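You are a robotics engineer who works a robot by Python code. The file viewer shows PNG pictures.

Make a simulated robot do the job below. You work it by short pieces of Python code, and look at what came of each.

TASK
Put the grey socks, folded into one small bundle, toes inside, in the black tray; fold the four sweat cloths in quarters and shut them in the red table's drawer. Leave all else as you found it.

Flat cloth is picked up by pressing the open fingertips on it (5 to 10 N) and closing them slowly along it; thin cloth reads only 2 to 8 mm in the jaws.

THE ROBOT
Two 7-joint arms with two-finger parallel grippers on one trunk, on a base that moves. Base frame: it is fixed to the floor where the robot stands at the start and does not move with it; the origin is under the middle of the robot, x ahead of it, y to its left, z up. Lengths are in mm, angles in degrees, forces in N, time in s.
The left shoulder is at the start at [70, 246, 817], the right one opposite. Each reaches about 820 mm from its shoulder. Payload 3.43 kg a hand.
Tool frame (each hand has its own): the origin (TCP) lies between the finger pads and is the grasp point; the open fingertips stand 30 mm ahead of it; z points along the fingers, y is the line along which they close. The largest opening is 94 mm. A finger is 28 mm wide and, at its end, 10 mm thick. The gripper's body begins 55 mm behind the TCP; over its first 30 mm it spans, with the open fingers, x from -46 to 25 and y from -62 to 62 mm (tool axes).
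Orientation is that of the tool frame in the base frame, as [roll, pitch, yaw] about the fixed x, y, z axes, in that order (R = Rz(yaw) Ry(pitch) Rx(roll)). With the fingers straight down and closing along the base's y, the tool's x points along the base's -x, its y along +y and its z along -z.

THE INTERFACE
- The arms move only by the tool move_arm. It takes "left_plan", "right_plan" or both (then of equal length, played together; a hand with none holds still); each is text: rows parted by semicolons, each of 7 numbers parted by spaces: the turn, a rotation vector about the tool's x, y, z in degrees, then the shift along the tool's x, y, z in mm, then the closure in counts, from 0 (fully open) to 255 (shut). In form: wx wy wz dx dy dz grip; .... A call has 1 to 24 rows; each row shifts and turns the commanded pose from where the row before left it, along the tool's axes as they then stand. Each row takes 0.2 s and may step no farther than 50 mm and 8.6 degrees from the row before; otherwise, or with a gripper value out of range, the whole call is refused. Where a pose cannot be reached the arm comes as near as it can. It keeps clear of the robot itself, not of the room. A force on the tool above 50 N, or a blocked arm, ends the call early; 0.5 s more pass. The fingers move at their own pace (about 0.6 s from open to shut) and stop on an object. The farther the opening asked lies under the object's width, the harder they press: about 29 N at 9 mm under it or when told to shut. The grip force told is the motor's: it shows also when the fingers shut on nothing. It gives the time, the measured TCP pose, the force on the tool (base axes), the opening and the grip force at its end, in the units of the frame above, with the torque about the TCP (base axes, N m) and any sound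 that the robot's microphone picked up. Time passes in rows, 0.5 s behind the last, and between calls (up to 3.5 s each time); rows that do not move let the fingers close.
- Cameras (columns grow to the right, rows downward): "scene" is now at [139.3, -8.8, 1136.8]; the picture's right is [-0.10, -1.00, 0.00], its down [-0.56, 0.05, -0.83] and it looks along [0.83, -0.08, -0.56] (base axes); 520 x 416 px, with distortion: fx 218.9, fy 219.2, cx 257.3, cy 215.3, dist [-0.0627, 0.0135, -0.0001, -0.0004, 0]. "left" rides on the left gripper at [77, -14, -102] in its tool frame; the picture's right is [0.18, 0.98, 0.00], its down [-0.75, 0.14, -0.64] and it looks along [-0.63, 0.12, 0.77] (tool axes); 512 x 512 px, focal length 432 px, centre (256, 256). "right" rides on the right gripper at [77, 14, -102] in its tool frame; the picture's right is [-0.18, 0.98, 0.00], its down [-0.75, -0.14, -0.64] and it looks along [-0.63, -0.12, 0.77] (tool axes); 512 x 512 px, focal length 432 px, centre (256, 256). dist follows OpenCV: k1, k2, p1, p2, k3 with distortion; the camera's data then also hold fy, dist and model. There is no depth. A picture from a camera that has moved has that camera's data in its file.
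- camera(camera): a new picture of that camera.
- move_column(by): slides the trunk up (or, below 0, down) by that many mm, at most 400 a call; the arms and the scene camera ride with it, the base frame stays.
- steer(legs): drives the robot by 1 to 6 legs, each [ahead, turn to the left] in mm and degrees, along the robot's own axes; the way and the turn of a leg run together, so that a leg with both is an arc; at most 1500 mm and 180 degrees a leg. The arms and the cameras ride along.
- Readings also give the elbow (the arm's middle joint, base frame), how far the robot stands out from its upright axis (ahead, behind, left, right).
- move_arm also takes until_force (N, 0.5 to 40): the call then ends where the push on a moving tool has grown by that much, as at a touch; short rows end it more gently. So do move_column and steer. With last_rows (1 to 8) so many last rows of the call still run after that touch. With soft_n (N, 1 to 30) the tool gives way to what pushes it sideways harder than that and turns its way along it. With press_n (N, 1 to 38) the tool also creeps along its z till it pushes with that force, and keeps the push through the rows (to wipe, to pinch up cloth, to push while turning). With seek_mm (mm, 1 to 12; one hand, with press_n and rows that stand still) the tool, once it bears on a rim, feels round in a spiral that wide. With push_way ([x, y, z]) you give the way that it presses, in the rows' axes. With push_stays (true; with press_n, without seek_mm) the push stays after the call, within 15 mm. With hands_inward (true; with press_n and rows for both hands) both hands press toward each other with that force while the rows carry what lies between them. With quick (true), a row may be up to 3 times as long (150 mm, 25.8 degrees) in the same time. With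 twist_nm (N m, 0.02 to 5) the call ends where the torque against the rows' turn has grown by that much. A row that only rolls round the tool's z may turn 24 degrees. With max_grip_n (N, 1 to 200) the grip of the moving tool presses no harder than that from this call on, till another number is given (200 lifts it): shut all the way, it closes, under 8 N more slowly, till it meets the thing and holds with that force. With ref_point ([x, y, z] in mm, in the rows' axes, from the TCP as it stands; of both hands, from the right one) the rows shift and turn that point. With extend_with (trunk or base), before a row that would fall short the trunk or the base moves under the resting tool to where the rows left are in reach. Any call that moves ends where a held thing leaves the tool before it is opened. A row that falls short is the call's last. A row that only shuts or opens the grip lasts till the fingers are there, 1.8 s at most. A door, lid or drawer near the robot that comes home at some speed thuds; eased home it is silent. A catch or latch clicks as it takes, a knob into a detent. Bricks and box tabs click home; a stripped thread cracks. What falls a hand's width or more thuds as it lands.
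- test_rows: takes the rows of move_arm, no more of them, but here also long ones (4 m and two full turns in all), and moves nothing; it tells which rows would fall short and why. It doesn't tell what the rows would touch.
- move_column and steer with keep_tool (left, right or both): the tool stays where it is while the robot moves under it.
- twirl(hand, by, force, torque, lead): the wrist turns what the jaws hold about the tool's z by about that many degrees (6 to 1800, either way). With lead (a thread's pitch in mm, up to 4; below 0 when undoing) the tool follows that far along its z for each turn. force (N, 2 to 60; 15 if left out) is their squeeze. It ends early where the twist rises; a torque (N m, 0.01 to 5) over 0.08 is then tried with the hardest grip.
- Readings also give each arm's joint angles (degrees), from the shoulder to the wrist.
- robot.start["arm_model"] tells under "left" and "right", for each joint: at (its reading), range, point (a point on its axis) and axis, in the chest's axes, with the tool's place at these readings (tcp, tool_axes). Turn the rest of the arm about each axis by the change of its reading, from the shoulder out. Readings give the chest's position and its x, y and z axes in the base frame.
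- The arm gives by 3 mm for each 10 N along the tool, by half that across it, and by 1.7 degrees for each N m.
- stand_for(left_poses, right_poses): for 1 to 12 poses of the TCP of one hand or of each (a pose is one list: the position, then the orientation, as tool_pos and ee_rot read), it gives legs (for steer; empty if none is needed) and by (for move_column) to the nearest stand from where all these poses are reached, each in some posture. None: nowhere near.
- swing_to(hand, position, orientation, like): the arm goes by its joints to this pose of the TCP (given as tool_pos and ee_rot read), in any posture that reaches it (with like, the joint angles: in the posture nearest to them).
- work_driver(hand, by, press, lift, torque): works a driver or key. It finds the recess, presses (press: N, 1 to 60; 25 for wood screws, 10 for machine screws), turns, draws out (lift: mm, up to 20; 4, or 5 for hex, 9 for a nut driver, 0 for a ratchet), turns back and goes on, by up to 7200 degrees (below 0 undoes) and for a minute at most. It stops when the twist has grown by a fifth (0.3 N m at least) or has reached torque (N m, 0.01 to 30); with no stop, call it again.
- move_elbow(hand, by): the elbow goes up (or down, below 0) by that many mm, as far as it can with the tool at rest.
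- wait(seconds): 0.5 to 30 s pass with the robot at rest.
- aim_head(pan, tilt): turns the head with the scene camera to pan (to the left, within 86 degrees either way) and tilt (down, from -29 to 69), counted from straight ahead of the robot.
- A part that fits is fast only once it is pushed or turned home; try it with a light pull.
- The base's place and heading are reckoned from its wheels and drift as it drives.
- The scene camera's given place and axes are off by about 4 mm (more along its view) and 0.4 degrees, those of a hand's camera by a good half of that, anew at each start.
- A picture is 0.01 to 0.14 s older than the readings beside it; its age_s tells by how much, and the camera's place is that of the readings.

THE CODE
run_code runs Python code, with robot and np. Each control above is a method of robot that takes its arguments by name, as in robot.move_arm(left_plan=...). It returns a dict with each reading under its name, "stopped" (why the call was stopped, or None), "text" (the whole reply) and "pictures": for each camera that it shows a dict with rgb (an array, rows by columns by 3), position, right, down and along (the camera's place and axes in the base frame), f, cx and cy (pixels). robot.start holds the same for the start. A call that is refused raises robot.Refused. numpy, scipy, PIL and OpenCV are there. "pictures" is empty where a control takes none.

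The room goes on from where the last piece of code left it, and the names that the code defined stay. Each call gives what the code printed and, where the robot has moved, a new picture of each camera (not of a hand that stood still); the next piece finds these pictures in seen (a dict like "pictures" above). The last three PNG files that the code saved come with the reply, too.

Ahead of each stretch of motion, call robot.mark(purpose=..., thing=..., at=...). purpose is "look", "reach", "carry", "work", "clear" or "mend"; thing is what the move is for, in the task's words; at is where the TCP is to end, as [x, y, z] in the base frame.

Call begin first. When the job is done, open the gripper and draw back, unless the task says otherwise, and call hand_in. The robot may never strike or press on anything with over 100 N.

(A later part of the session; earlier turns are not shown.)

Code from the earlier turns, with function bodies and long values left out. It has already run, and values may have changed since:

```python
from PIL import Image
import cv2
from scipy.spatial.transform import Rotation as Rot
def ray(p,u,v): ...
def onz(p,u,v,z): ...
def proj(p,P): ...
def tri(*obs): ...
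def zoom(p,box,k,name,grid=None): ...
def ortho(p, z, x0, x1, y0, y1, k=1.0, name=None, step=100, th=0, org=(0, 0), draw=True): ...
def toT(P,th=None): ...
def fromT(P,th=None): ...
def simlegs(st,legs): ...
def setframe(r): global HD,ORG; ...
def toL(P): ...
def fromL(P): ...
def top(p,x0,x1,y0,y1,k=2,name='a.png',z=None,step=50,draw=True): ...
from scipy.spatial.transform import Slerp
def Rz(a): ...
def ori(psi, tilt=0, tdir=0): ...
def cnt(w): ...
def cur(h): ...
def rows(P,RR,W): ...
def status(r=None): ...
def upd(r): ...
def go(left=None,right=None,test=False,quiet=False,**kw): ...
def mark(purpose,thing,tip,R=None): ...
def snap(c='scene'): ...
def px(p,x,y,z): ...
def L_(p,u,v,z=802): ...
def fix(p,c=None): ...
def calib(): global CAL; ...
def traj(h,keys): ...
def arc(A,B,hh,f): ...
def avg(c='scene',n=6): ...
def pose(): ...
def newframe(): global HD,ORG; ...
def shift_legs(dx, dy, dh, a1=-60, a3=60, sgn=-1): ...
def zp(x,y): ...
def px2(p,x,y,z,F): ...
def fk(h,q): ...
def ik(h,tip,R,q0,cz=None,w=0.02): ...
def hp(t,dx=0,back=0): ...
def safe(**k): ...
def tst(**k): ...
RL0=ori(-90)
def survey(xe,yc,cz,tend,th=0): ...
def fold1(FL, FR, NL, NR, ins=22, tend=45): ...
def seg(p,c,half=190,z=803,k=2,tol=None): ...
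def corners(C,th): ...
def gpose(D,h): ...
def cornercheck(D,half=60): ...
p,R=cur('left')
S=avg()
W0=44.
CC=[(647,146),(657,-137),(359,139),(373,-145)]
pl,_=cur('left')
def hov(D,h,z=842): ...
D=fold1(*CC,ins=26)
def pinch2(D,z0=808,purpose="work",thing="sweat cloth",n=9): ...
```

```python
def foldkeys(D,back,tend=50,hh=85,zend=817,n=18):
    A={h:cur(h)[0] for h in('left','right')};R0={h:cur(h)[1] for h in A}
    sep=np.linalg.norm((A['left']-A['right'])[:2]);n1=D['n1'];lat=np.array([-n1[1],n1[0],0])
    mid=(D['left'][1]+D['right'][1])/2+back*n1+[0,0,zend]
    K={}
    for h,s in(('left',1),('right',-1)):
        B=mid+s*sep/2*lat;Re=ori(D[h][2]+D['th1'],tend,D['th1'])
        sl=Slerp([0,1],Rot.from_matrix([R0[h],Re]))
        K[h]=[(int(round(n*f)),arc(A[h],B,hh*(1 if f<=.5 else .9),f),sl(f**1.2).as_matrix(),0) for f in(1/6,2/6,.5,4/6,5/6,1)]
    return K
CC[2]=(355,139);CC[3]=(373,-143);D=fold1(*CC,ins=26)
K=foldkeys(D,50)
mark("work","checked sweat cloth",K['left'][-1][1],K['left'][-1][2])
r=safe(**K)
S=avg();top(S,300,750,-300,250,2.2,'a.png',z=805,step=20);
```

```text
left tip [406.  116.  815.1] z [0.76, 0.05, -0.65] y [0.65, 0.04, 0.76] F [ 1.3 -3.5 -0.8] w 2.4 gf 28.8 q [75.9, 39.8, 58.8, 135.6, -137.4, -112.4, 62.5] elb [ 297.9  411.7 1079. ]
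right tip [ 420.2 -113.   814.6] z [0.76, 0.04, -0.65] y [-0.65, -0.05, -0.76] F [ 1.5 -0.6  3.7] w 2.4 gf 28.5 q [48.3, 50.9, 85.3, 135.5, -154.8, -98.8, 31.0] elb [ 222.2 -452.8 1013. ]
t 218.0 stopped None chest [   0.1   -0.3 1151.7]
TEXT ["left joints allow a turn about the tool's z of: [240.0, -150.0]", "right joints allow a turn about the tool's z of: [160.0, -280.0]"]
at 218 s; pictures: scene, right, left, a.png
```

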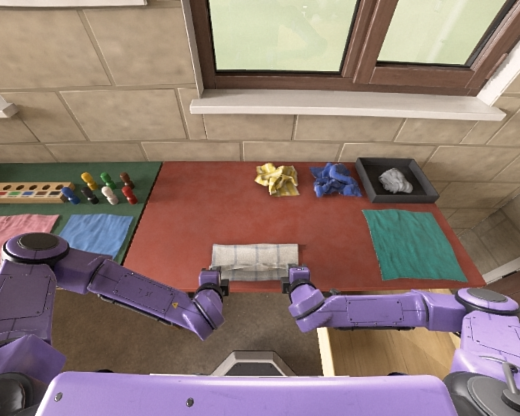

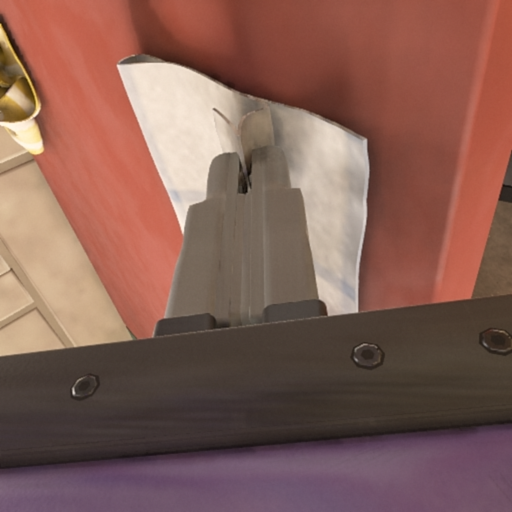

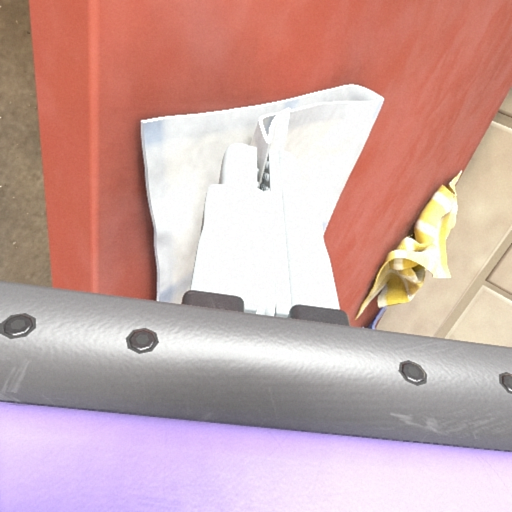

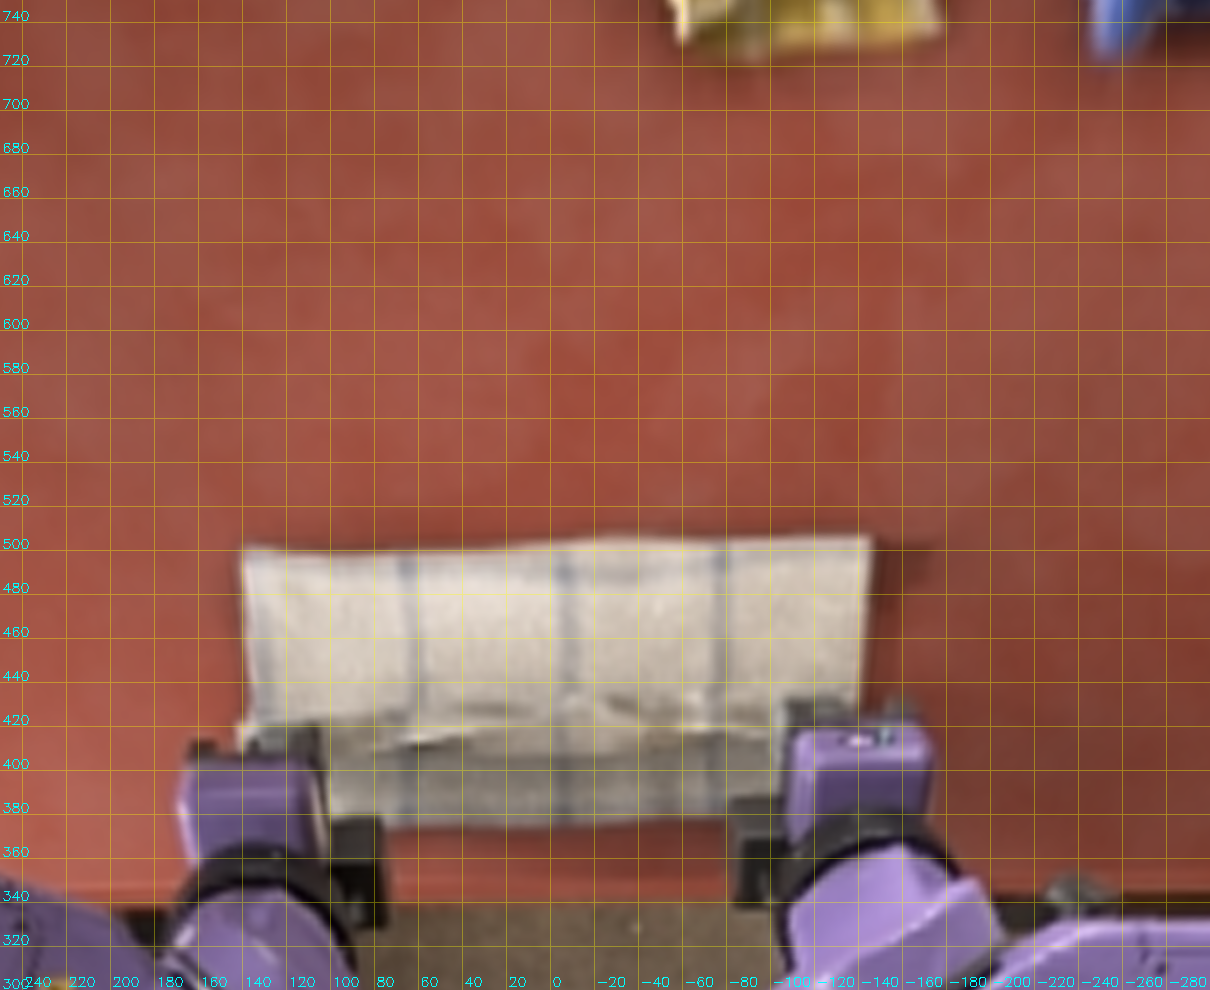

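```python
def release1(D,nxt):
    K={}
    for h in('left','right'):
        p,R=cur(h);u=R[:,1]*np.sign(R[2,1]);n1=D['n1']
        a=p+9*u;R2=ori(D[h][2]+D['th1'],30,D['th1'])
        b=a-58*n1+[0,0,-3]
        K[h]=[(3,a,R,20),(9,b,R2,20),(12,b+[8,0,55],ori(D[h][2]+D['th1'],20,D['th1']),30)]+nxt.get(h,[])
    return K
K=release1(D,{'left':[(19,(430,230,900),ori(-55,5,0),44)],'right':[(19,(430,-240,900),ori(55,5,0),44)]})
mark("clear","checked sweat cloth",K['left'][2][1])
r=safe(**K)
S=avg();top(S,300,600,-200,200,3,'a.png',z=805,step=20);
```

```text
left tip [431.  229.7 899.6] z [0.09, 0.0, -1.0] y [0.82, 0.57, 0.07] F [ 0.3 -0.7  0.2] w 45.1 gf 0.0 q [95.4, 66.0, 78.6, 125.0, -66.9, -97.1, 33.9] elb [ 214.7  498.4 1158. ]
right tip [ 430.2 -240.6  899.5] z [0.09, 0.01, -1.0] y [-0.82, 0.57, -0.07] F [-0.2  0.6 -0.2] w 44.8 gf 0.2 q [66.6, 67.5, 109.4, 125.3, -67.5, -109.1, 36.1] elb [ 199.4 -503.1 1105. ]
t 222.7 stopped None chest [   0.1   -0.3 1150.2]
TEXT ["left joints allow a turn about the tool's z of: [210.0, -140.0]", "right joints allow a turn about the tool's z of: [140.0, -220.0]"]
at 223 s; pictures: scene, right, left, a.png
```

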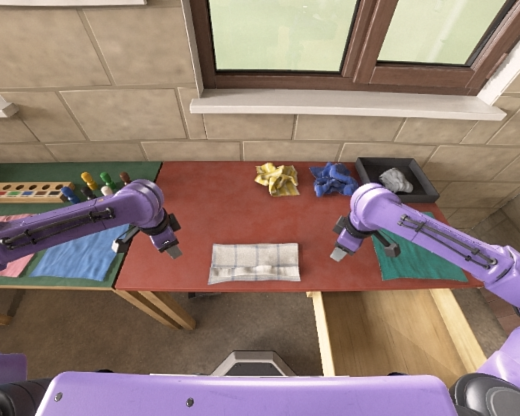

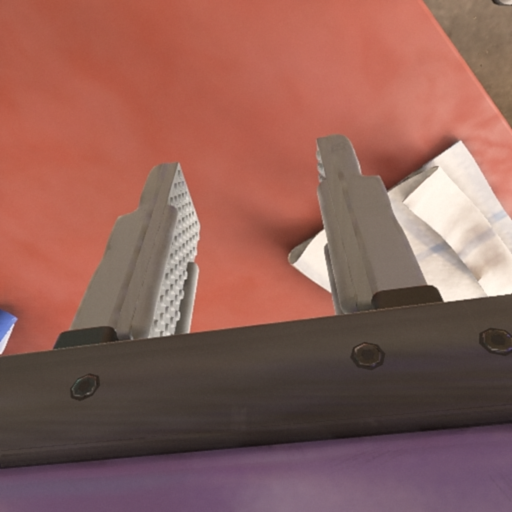

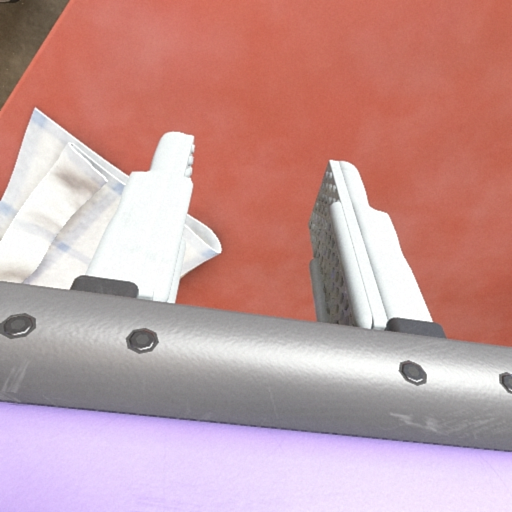

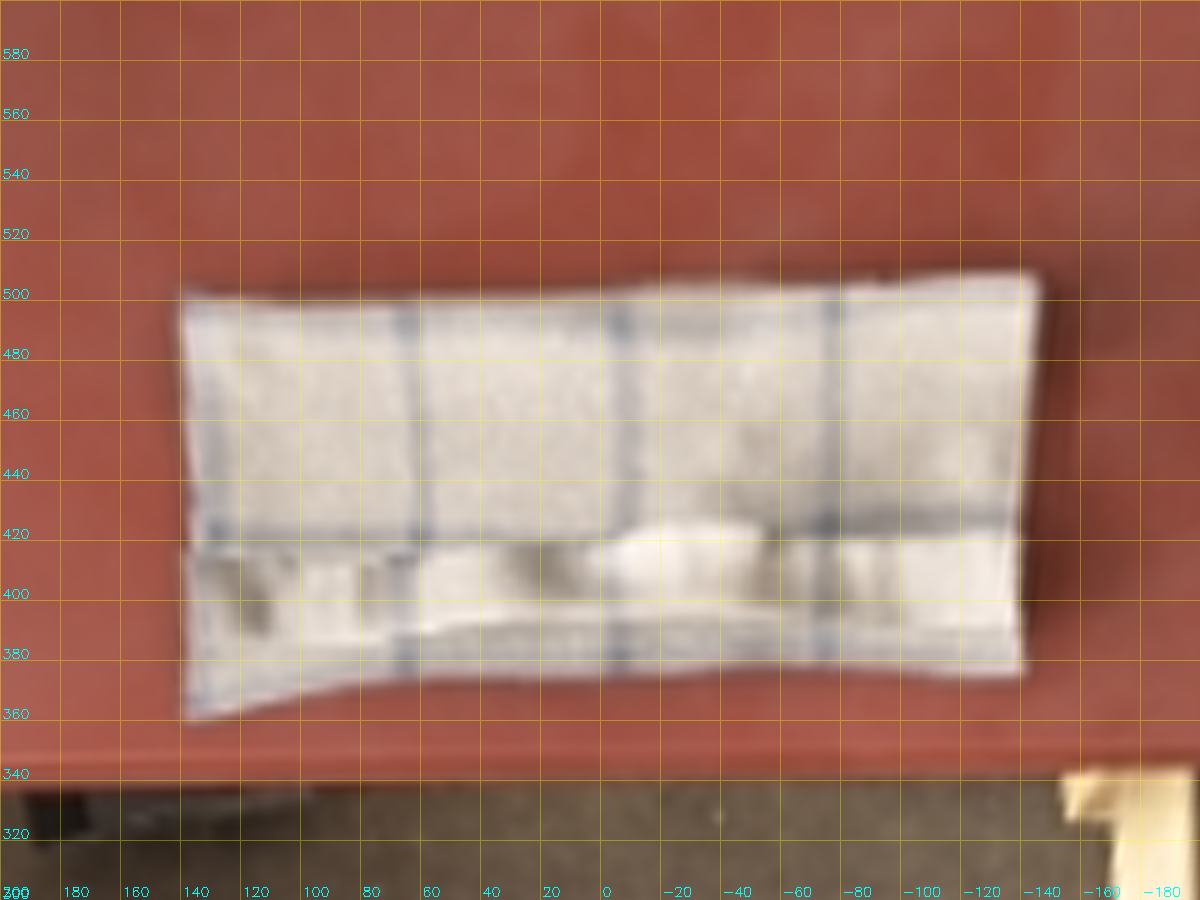

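```python
ZB={'left':800.0,'right':801.4}   # tip height on the bare table, by touch
mark("mend","checked sweat cloth",(395,95,804))
Wb=60.
tg={'left':np.array([427-Wb/2,93,ZB['left']+4.2]),'right':np.array([434-Wb/2,-97,ZB['right']+4.2])}
RB_={'left':ori(-89),'right':ori(91)}
r=safe(quiet=True,**{h:[(7,tg[h]+[0,0,30],RB_[h],Wb),(10,tg[h]+[0,0,3],RB_[h],Wb)] for h in tg})
r=go(**{h:[(2,tg[h],RB_[h],Wb),(3,None,None,Wb)] for h in tg})
```

```text
left tip [397.2  92.6 805.2] z [-0.0, -0.0, -1.0] y [1.0, 0.01, -0.0] F [ 0.2 -0.2  0.2] w 58.3 gf 0.1 q [80.6, 39.3, 78.1, 116.0, -77.0, -92.3, 17.3] elb [ 308.1  406.6 1106. ]
right tip [404.2 -97.5 806. ] z [-0.0, -0.0, -1.0] y [-1.0, -0.02, 0.0] F [-0.  -0.3 -0.3] w 61.0 gf 0.0 q [58.2, 39.4, 101.7, 114.9, -79.0, -112.3, 18.4] elb [ 278.7 -408.1 1029. ]
t 225.8 stopped None chest [   0.1   -0.5 1151.2]
TEXT ["left joints allow a turn about the tool's z of: [190.0, -160.0]", "right joints allow a turn about the tool's z of: [150.0, -190.0]"]
at 226 s; pictures: scene, right, left
```

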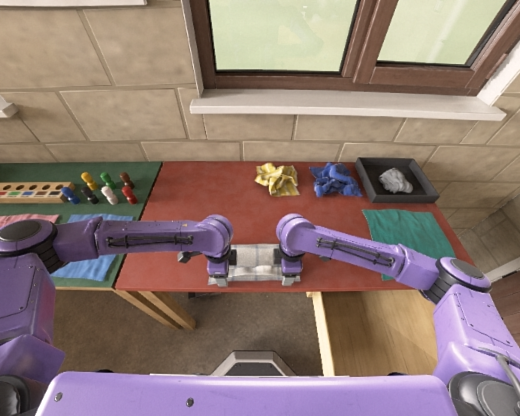

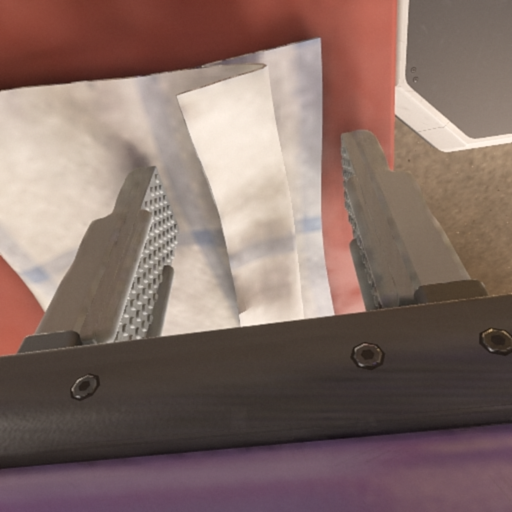

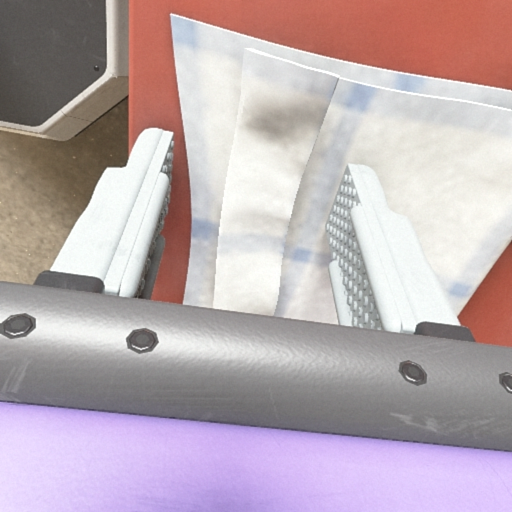

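```python
K={}
for h,dz in(('left',-1.0),('right',-0.3)):
    p,R=cur(h);K[h]=[(1,p+[-2,0,dz],None,Wb),(12,p+[-80,-1,dz],None,Wb)]
r=safe(**K)
S=avg();top(S,300,600,-200,200,3,'a.png',z=805,step=20);
```

```text
left tip [317.4  92.3 803.3] z [-0.0, -0.0, -1.0] y [1.0, 0.01, -0.0] F [ 1.  -0.5 -0.1] w 58.3 gf 0.1 q [80.4, 42.0, 73.9, 130.5, -82.6, -92.9, 30.1] elb [ 299.7  418.2 1104. ]
right tip [324.2 -98.9 805.3] z [-0.0, -0.0, -1.0] y [-1.0, -0.02, 0.0] F [ 0.5  0.1 -0.8] w 61.0 gf 0.1 q [56.2, 44.3, 97.0, 129.9, -82.2, -112.9, 29.7] elb [ 261.2 -427.9 1027. ]
t 228.8 stopped None chest [   0.1   -0.5 1151. ]
TEXT ["left joints allow a turn about the tool's z of: [200.0, -140.0]", "right joints allow a turn about the tool's z of: [140.0, -200.0]"]
at 229 s; pictures: scene, right, left, a.png
```

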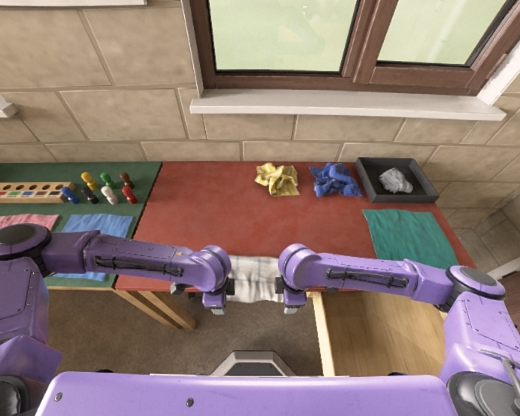

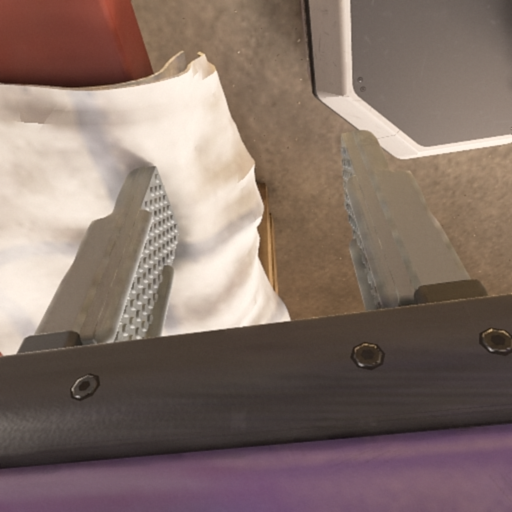

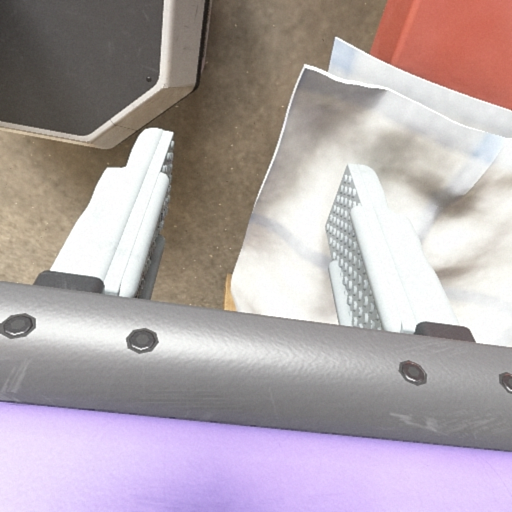

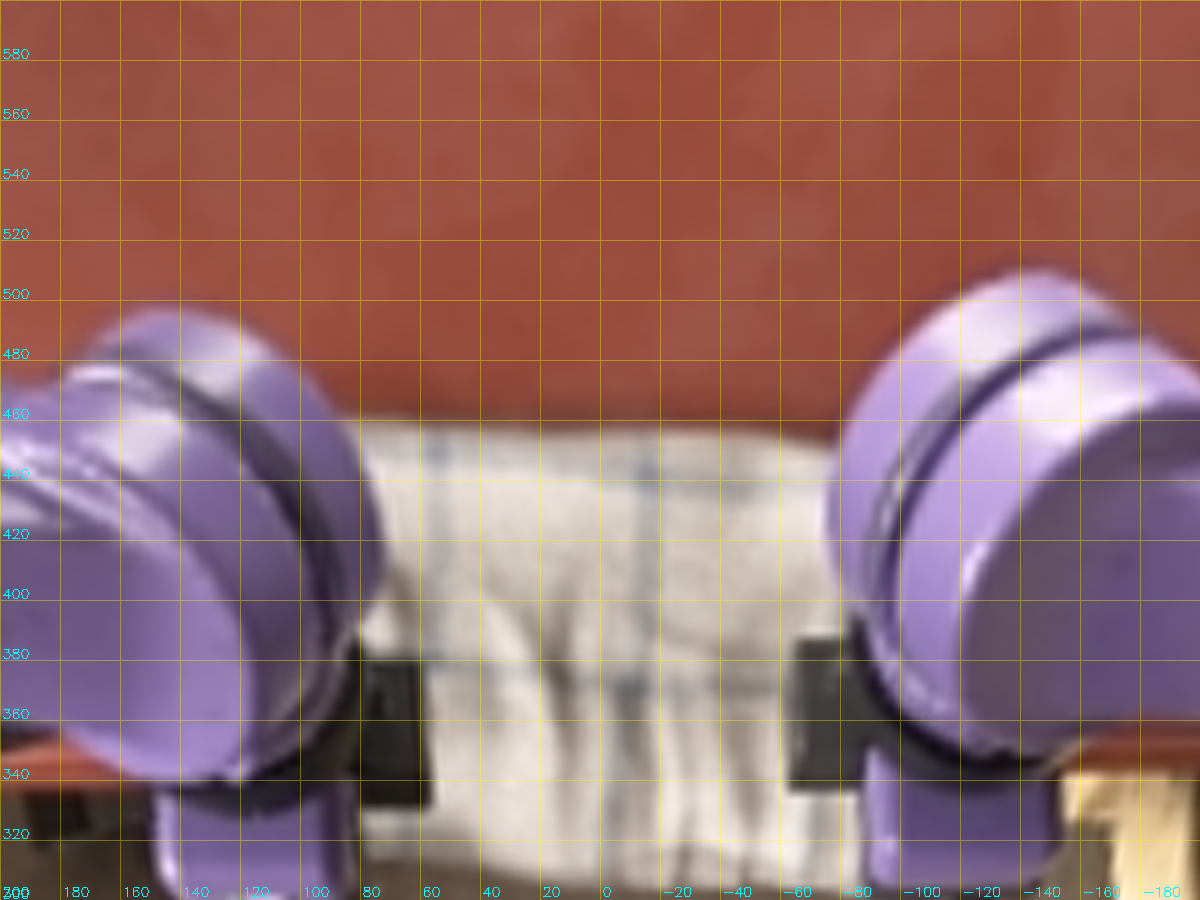

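```python
K={}
for h in('left','right'):
    p,R=cur(h);K[h]=[(2,p,None,Wb),(11,p+[72 if h=='left' else 80,0,0],None,Wb)]
mark("mend","checked sweat cloth",K['left'][1][1])
r=go(press_n=4,**K)
K={}
pl,_=cur('left');pr,_=cur('right')
r=safe(left=[(2,pl+[0,3,30],None,Wb),(9,(450,215,890),ori(-50),44)],right=[(2,pr+[0,-3,30],None,Wb),(9,(450,-215,890),ori(50),44)])
S=avg();top(S,300,600,-200,200,3,'a.png',z=805,step=20);
```

```text
left tip [387.6  91.7 802.2] z [0.01, 0.0, -1.0] y [1.0, 0.01, 0.01] F [-0.9  0.3  3. ] w 61.0 gf 0.0 q [82.5, 38.9, 75.3, 117.6, -78.1, -90.5, 18.9] elb [ 310.4  405.  1112. ]
right tip [403.1 -97.9 803.1] z [0.0, -0.0, -1.0] y [-1.0, -0.02, -0.0] F [-1.5 -0.5  4.8] w 60.8 gf 0.1 q [60.7, 39.9, 98.5, 115.0, -79.6, -109.2, 17.6] elb [ 282.  -409.5 1037. ]
t 231.8 stopped None chest [  -1.    -0.3 1151. ]
TEXT ["left joints allow a turn about the tool's z of: [190.0, -160.0]", "right joints allow a turn about the tool's z of: [160.0, -190.0]"]
left tip [451.7 216.  888.1] z [-0.01, -0.01, -1.0] y [0.77, 0.64, -0.01] F [ 0.5 -0.2  0.4] w 44.0 gf 0.0 q [95.7, 58.2, 76.6, 115.2, -61.0, -97.0, 35.9] elb [ 246.4  477.1 1161. ]
right tip [ 450.9 -215.6  887.9] z [-0.0, 0.0, -1.0] y [-0.77, 0.64, 0.0] F [ 0.1  0.2 -0.1] w 43.5 gf 0.2 q [72.1, 58.3, 102.9, 115.6, -62.9, -111.7, 42.3] elb [ 240.3 -477.8 1103. ]
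t 234.4 stopped None chest [  -0.    -0.3 1150.5]
TEXT ["left joints allow a turn about the tool's z of: [220.0, -140.0]", "right joints allow a turn about the tool's z of: [130.0, -230.0]"]
at 234 s; pictures: scene, right, left, a.png
```

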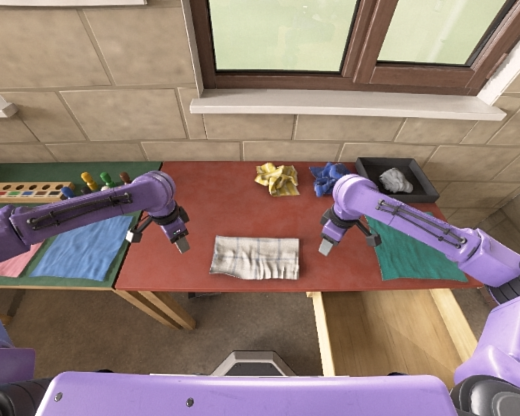

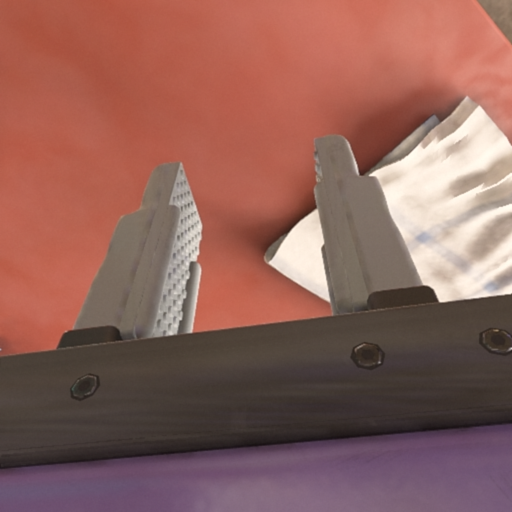

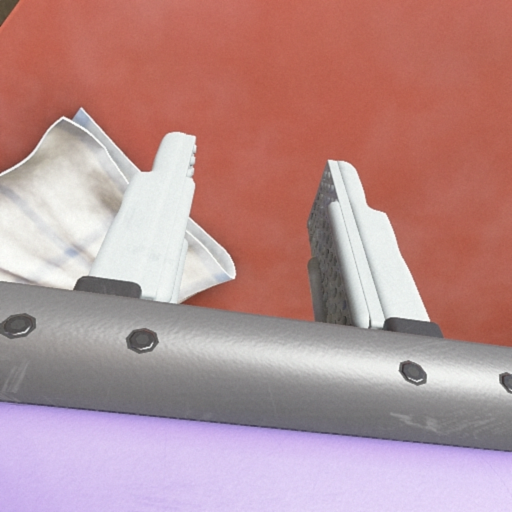

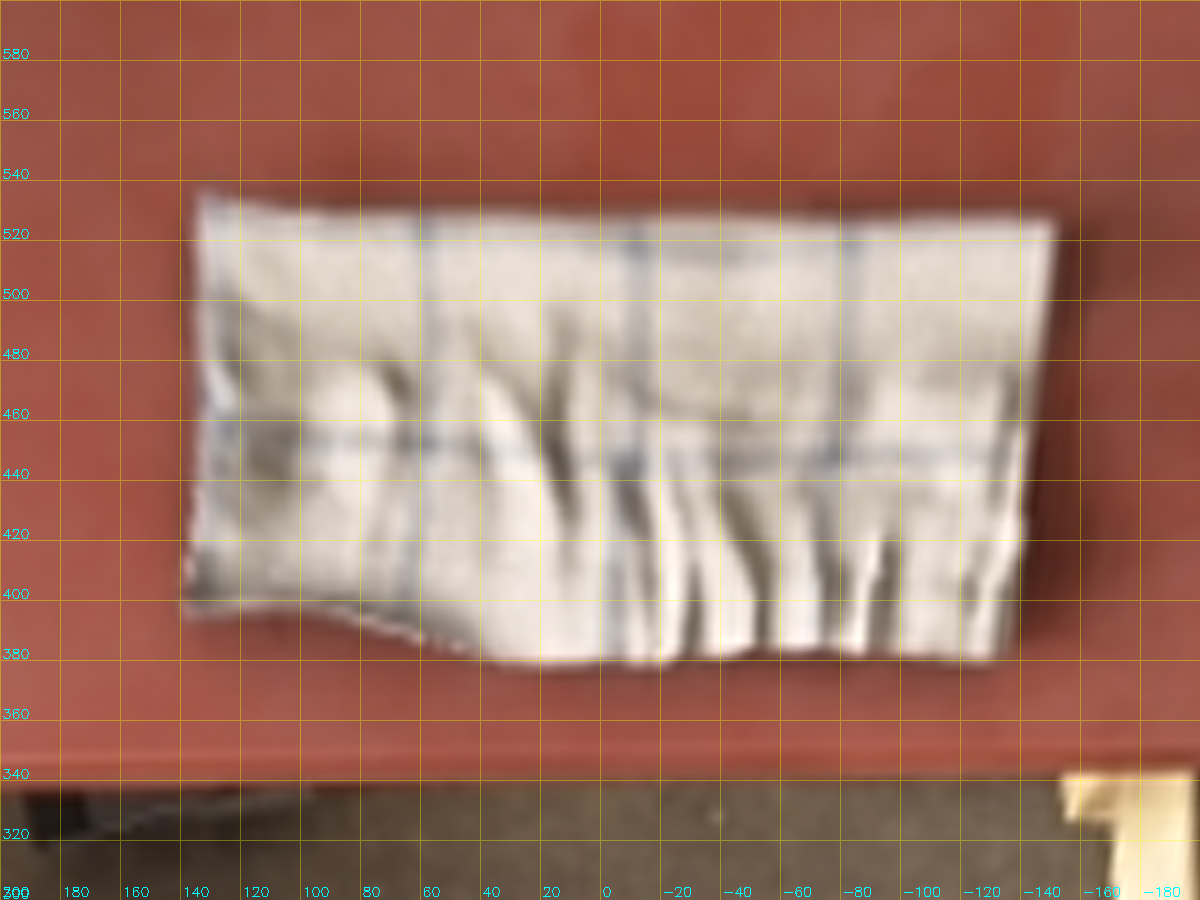

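```python
def foot(h,A,R,w,z=804,half=70,name='a.png',k=6):
    p=avg(h,2);x0=int(A[0]/10)*10-half;y0=int(A[1]/10)*10-half
    im=top(p,x0,x0+2*half,y0,y0+2*half,k,None,z=z,step=20)
    for s in(1,-1):
        q=np.array([np.r_[A[:2],0]+R[:,1]*s*(w/2+a)+R[:,0]*b for a,b in((0,-14),(0,14),(10,14),(10,-14))])
        cv2.polylines(im,[np.stack([(y0+2*half-q[:,1])*k,(x0+2*half-q[:,0])*k],-1).astype(np.int32)],True,(255,0,0),1)
    if name: Image.fromarray(im).save(name)
    return im
W2=30.;R2a=ori(-7.8);E2=np.array([453,-142,0.]);A2=E2+(4+W2/2)*R2a[:,1]
mark("reach","checked sweat cloth",A2+[0,0,804])
r=safe(left=[(6,(455,10,880),ori(-22),W2),(12,A2+[0,0,842],R2a,W2)],right=[(10,(440,-340,920),ori(25),40)])
foot('left',A2,R2a,W2);
```

```text
left tip [ 456.6 -123.   840.8] z [0.0, 0.0, -1.0] y [0.13, 0.99, 0.0] F [ 0.2  0.  -0.2] w 30.0 gf 0.1 q [90.9, -6.5, 73.3, 71.4, -57.7, -88.6, 95.3] elb [ 354.5  184.4 1148. ]
right tip [ 439.9 -339.9  920.4] z [-0.0, 0.0, -1.0] y [-0.42, 0.91, 0.0] F [-0.   0.1  0. ] w 40.5 gf 0.0 q [75.4, 77.7, 103.9, 116.2, -56.8, -111.0, 49.4] elb [ 158.6 -523.3 1136. ]
t 237.4 stopped None chest [   0.1   -0.3 1151.7]
TEXT ["left joints allow a turn about the tool's z of: [270.0, -90.0]", "right joints allow a turn about the tool's z of: [120.0, -220.0]"]
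at 237 s; pictures: scene, right, left, a.png
```

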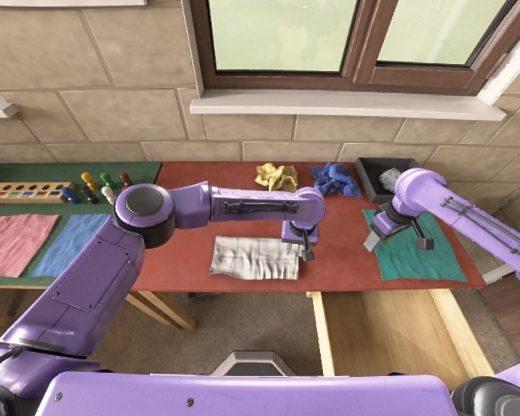

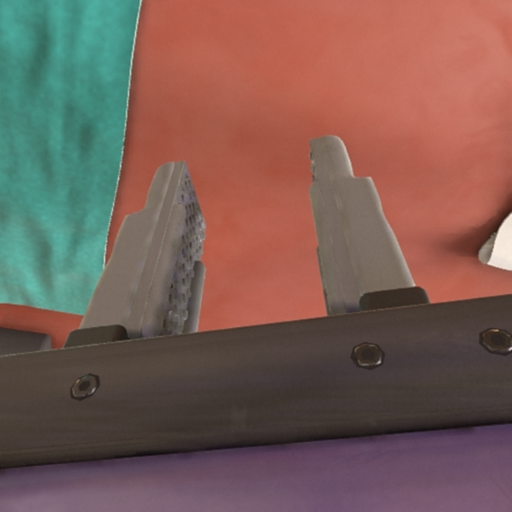

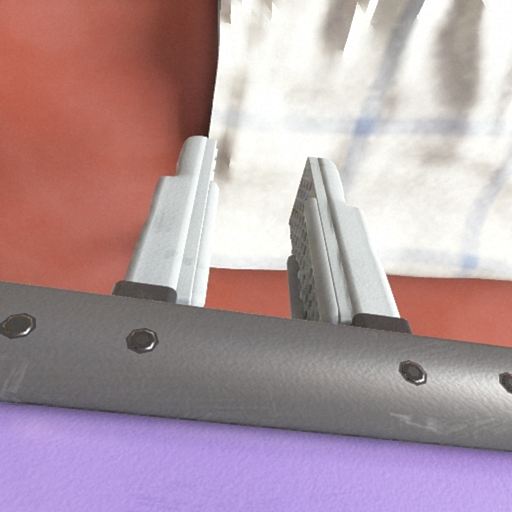

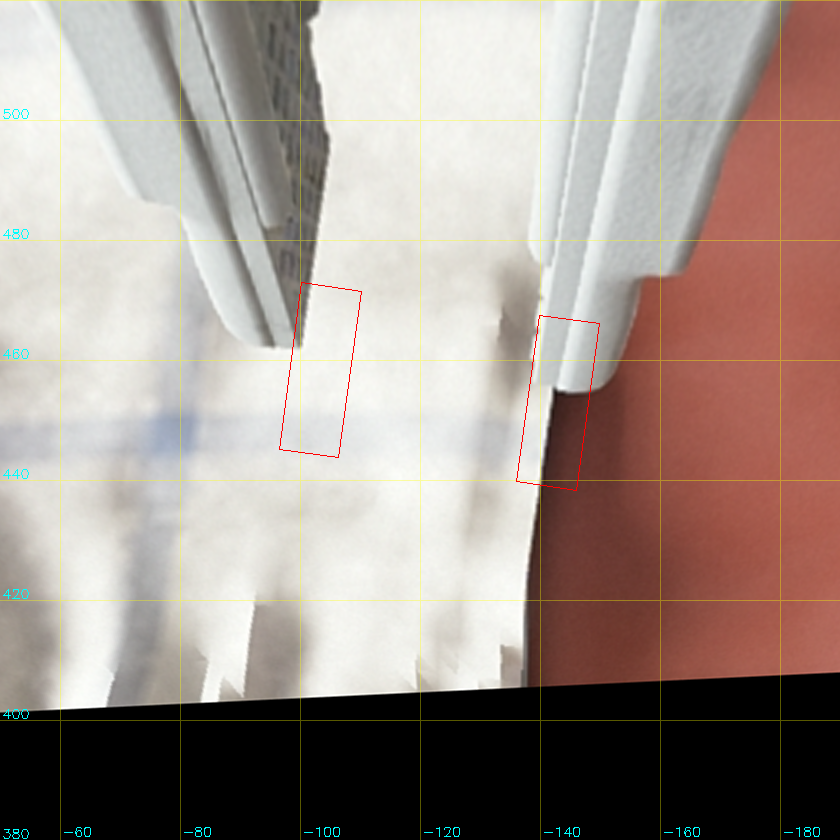

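```python
def pinch1(h,A,R,w,inner,z0=809,n=7,press=7):
    # inner: unit vector from the middle to the finger that stays
    go(quiet=True,**{h:[(4,np.r_[A[:2],z0],R,w)]})
    p,_=cur(h)
    return go(press_n=press,**{h:[(3,p,None,w),(3+n,p+(w/2-2.5)*np.array(inner),None,0),(5+n,None,None,0)]})
mark("work","checked sweat cloth",A2+[0,12,804])
r=pinch1('left',A2+[-2,0,0],R2a,W2,R2a[:,1])
```

```text
left tip [ 454.9 -112.6  802.4] z [0.0, -0.0, -1.0] y [0.14, 0.99, -0.0] F [ 0.9 -2.1  6.8] w 1.9 gf 3.0 q [87.7, -5.4, 70.5, 71.9, -62.0, -83.8, 93.4] elb [ 355.3  190.7 1129. ]
right tip [ 439.3 -340.3  920.6] z [-0.0, 0.0, -1.0] y [-0.42, 0.91, 0.0] F [-0.3  0.4  0.1] w 40.5 gf 0.1 q [73.5, 77.6, 106.1, 116.2, -56.6, -111.8, 49.7] elb [ 158.6 -523.3 1133. ]
t 241.5 stopped None chest [  -0.7   -0.7 1150.6]
TEXT ["left joints allow a turn about the tool's z of: [270.0, -100.0]"]
at 241 s; pictures: scene, left
```

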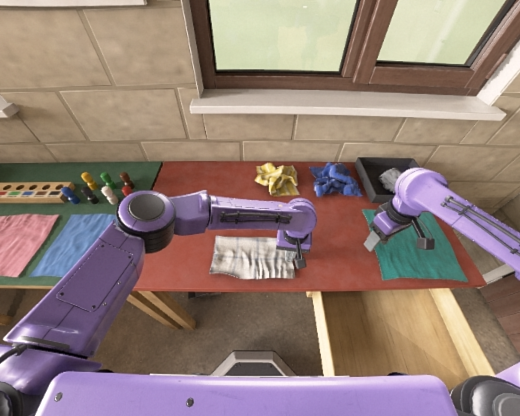

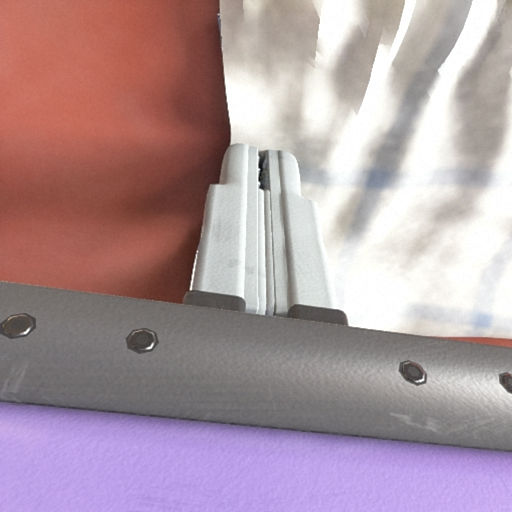

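```python
rr=robot.camera(camera='left');print(rr['text'])
zoom(rr['pictures']['left'],(150,60,400,260),5,'b.png')
S=avg();top(S,300,600,-200,200,3,'a.png',z=805,step=20);
```

```text
taken
at 241 s; pictures: b.png, a.png
```

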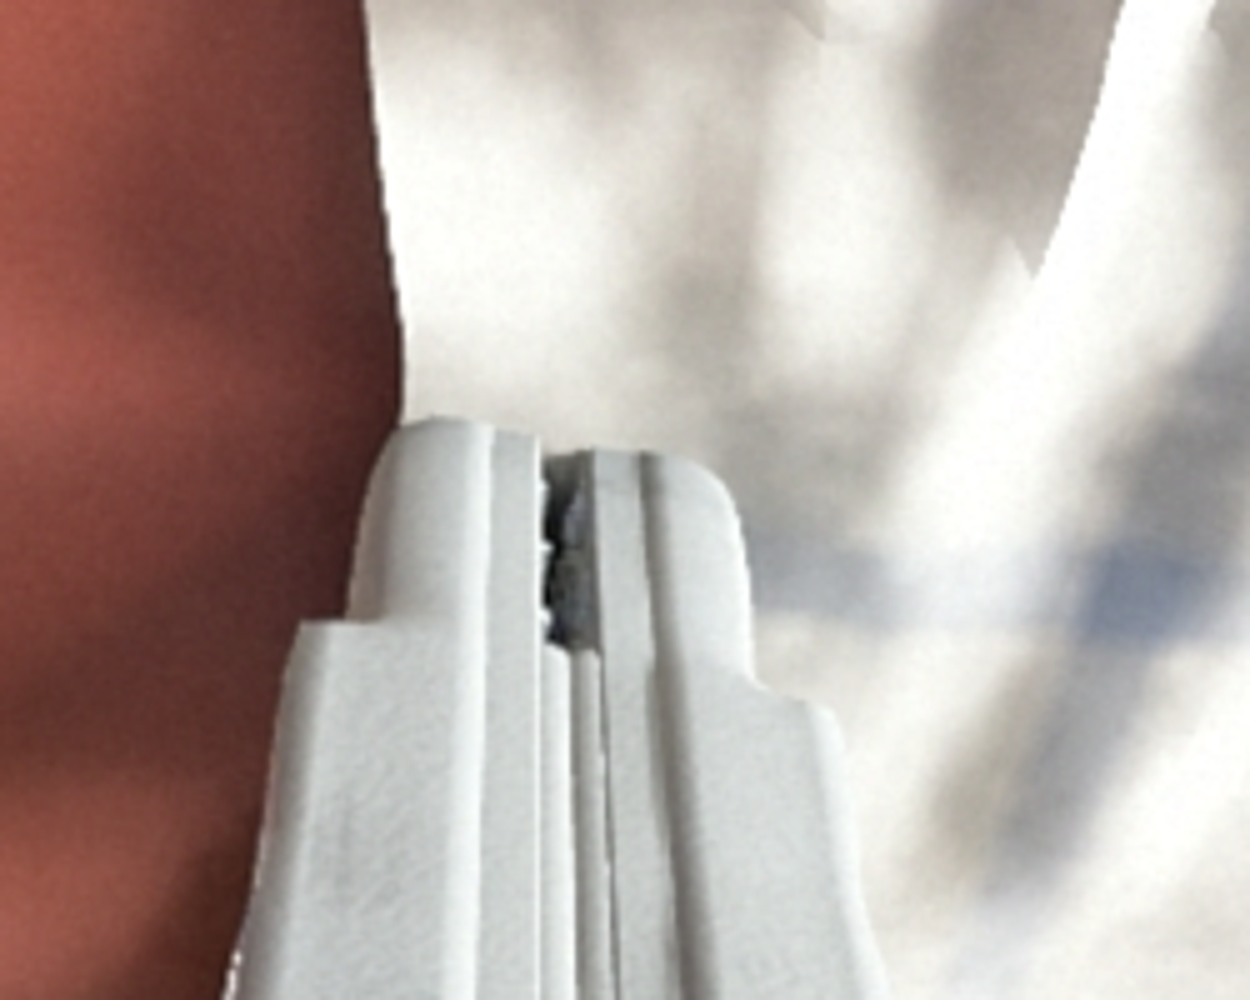

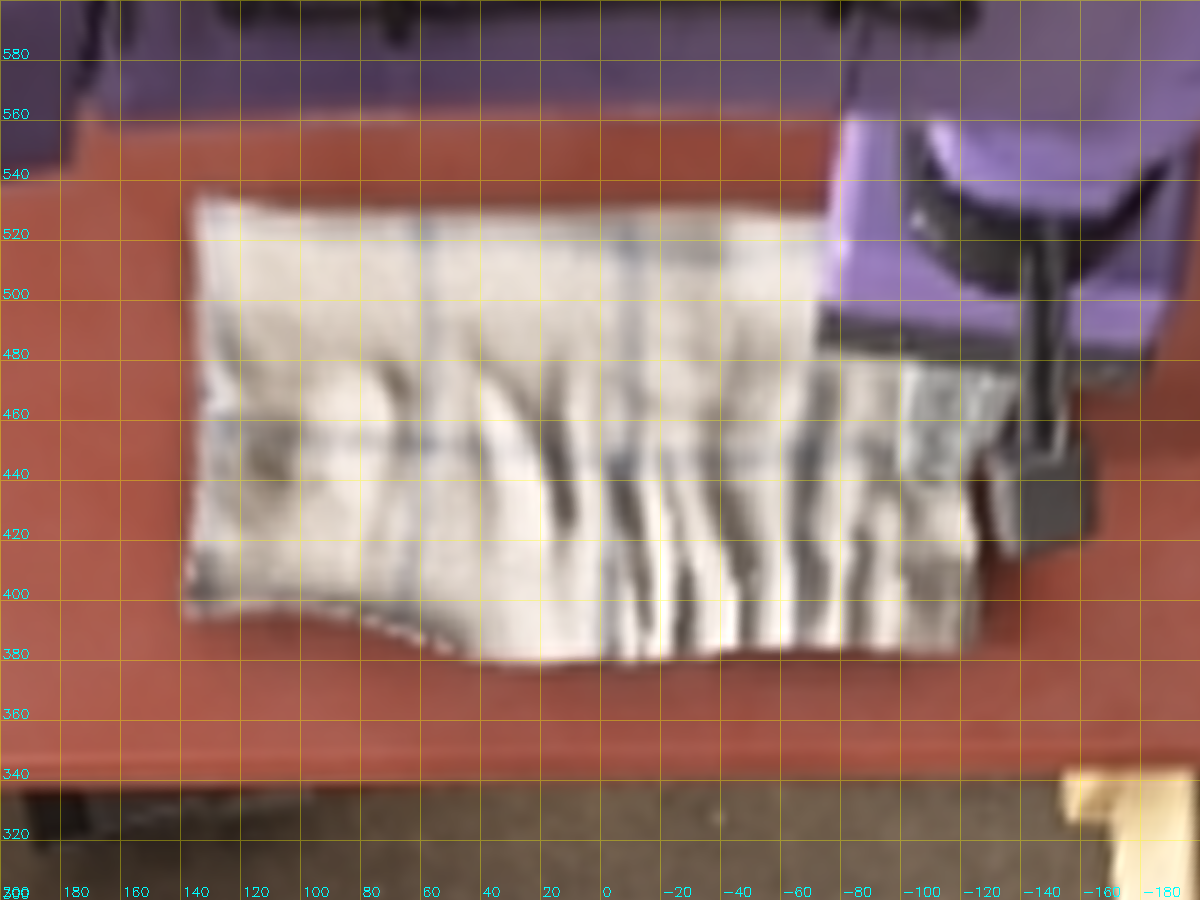

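```python
p,R=cur('left')
mark("mend","checked sweat cloth",p+[-2,-18,0])
go(left=[(1,p,None,0),(4,p+[-2,-18,0],None,0)],press_n=4,quiet=True)
p,R=cur('left')
W3=48.;R3a=ori(-3);A3=np.array([458,-5,0.])
mark("reach","checked sweat cloth",A3+[0,0,804])
r=safe(left=[(2,p+[0,5,35],None,10),(8,(470,130,905),ori(-30),40),(14,(500,290,930),ori(-70),46)],
       right=[(5,(445,-300,915),ori(20),44),(16,A3+[0,0,850],R3a,W3)])
S=avg();top(S,300,600,-200,200,3,'a.png',z=805,step=20);foot('right',A3,R3a,W3,name='b.png',half=80,k=5);
```

```text
left max step [56.3  6.7]
Traceback (most recent call last):
  File "code72", line 8, in <module>
    r=safe(left=[(2,p+[0,5,35],None,10),(8,(470,130,905),ori(-30),40),(14,(500,290,930),ori(-70),46)],
  File "code42", line 9, in safe
    return go(**k)
  File "code9", line 55, in go
    r=robot.move_arm(**a,**kw);upd(r);GR.update(last)
Refused: row 5 steps farther than a row can; nothing moved
at 243 s; pictures: scene, left
```

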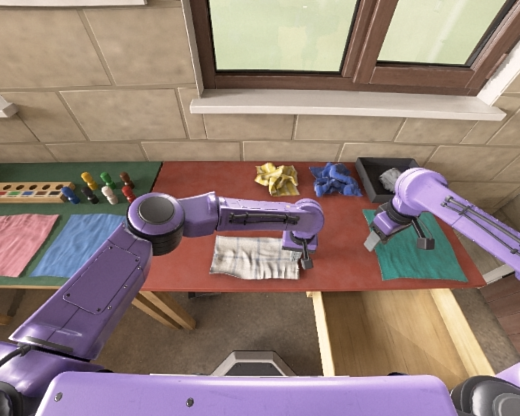

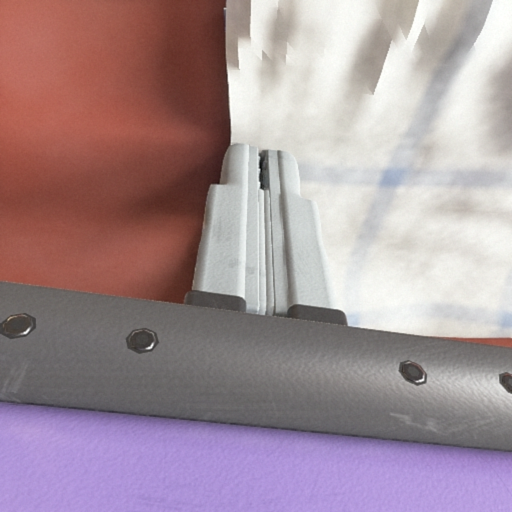

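```python
p,R=cur('left')
r=safe(left=[(1,p+[0,0,4],None,10),(3,p+[0,8,38],None,14),(10,(470,130,905),ori(-30),40),(16,(500,290,930),ori(-70),46)],
       right=[(6,(445,-300,915),ori(20),44),(17,A3+[0,0,850],R3a,W3)])
S=avg();top(S,300,600,-200,200,3,'a.png',z=805,step=20);foot('right',A3,R3a,W3,name='b.png',half=80,k=5);
```

```text
left tip [499.  289.9 928.7] z [-0.0, 0.0, -1.0] y [0.94, 0.34, 0.0] F [0.5 0.1 0.4] w 46.7 gf 0.0 q [96.4, 62.4, 82.0, 104.3, -54.5, -105.5, 5.1] elb [ 229.8  489.1 1165. ]
right tip [458.5  -4.8 848.2] z [0.0, -0.01, -1.0] y [0.05, 1.0, -0.01] F [-0.4 -0.4 -0.1] w 46.4 gf 0.1 q [76.0, 20.1, 92.0, 95.2, -69.1, -107.9, 112.4] elb [ 343.6 -318.  1085. ]
t 246.7 stopped None chest [  -0.1   -0.  1151.5]
TEXT ["left joints allow a turn about the tool's z of: [180.0, -250.0]", "right joints allow a turn about the tool's z of: [110.0, -300.0]"]
at 247 s; pictures: scene, right, left, a.png, b.png
```

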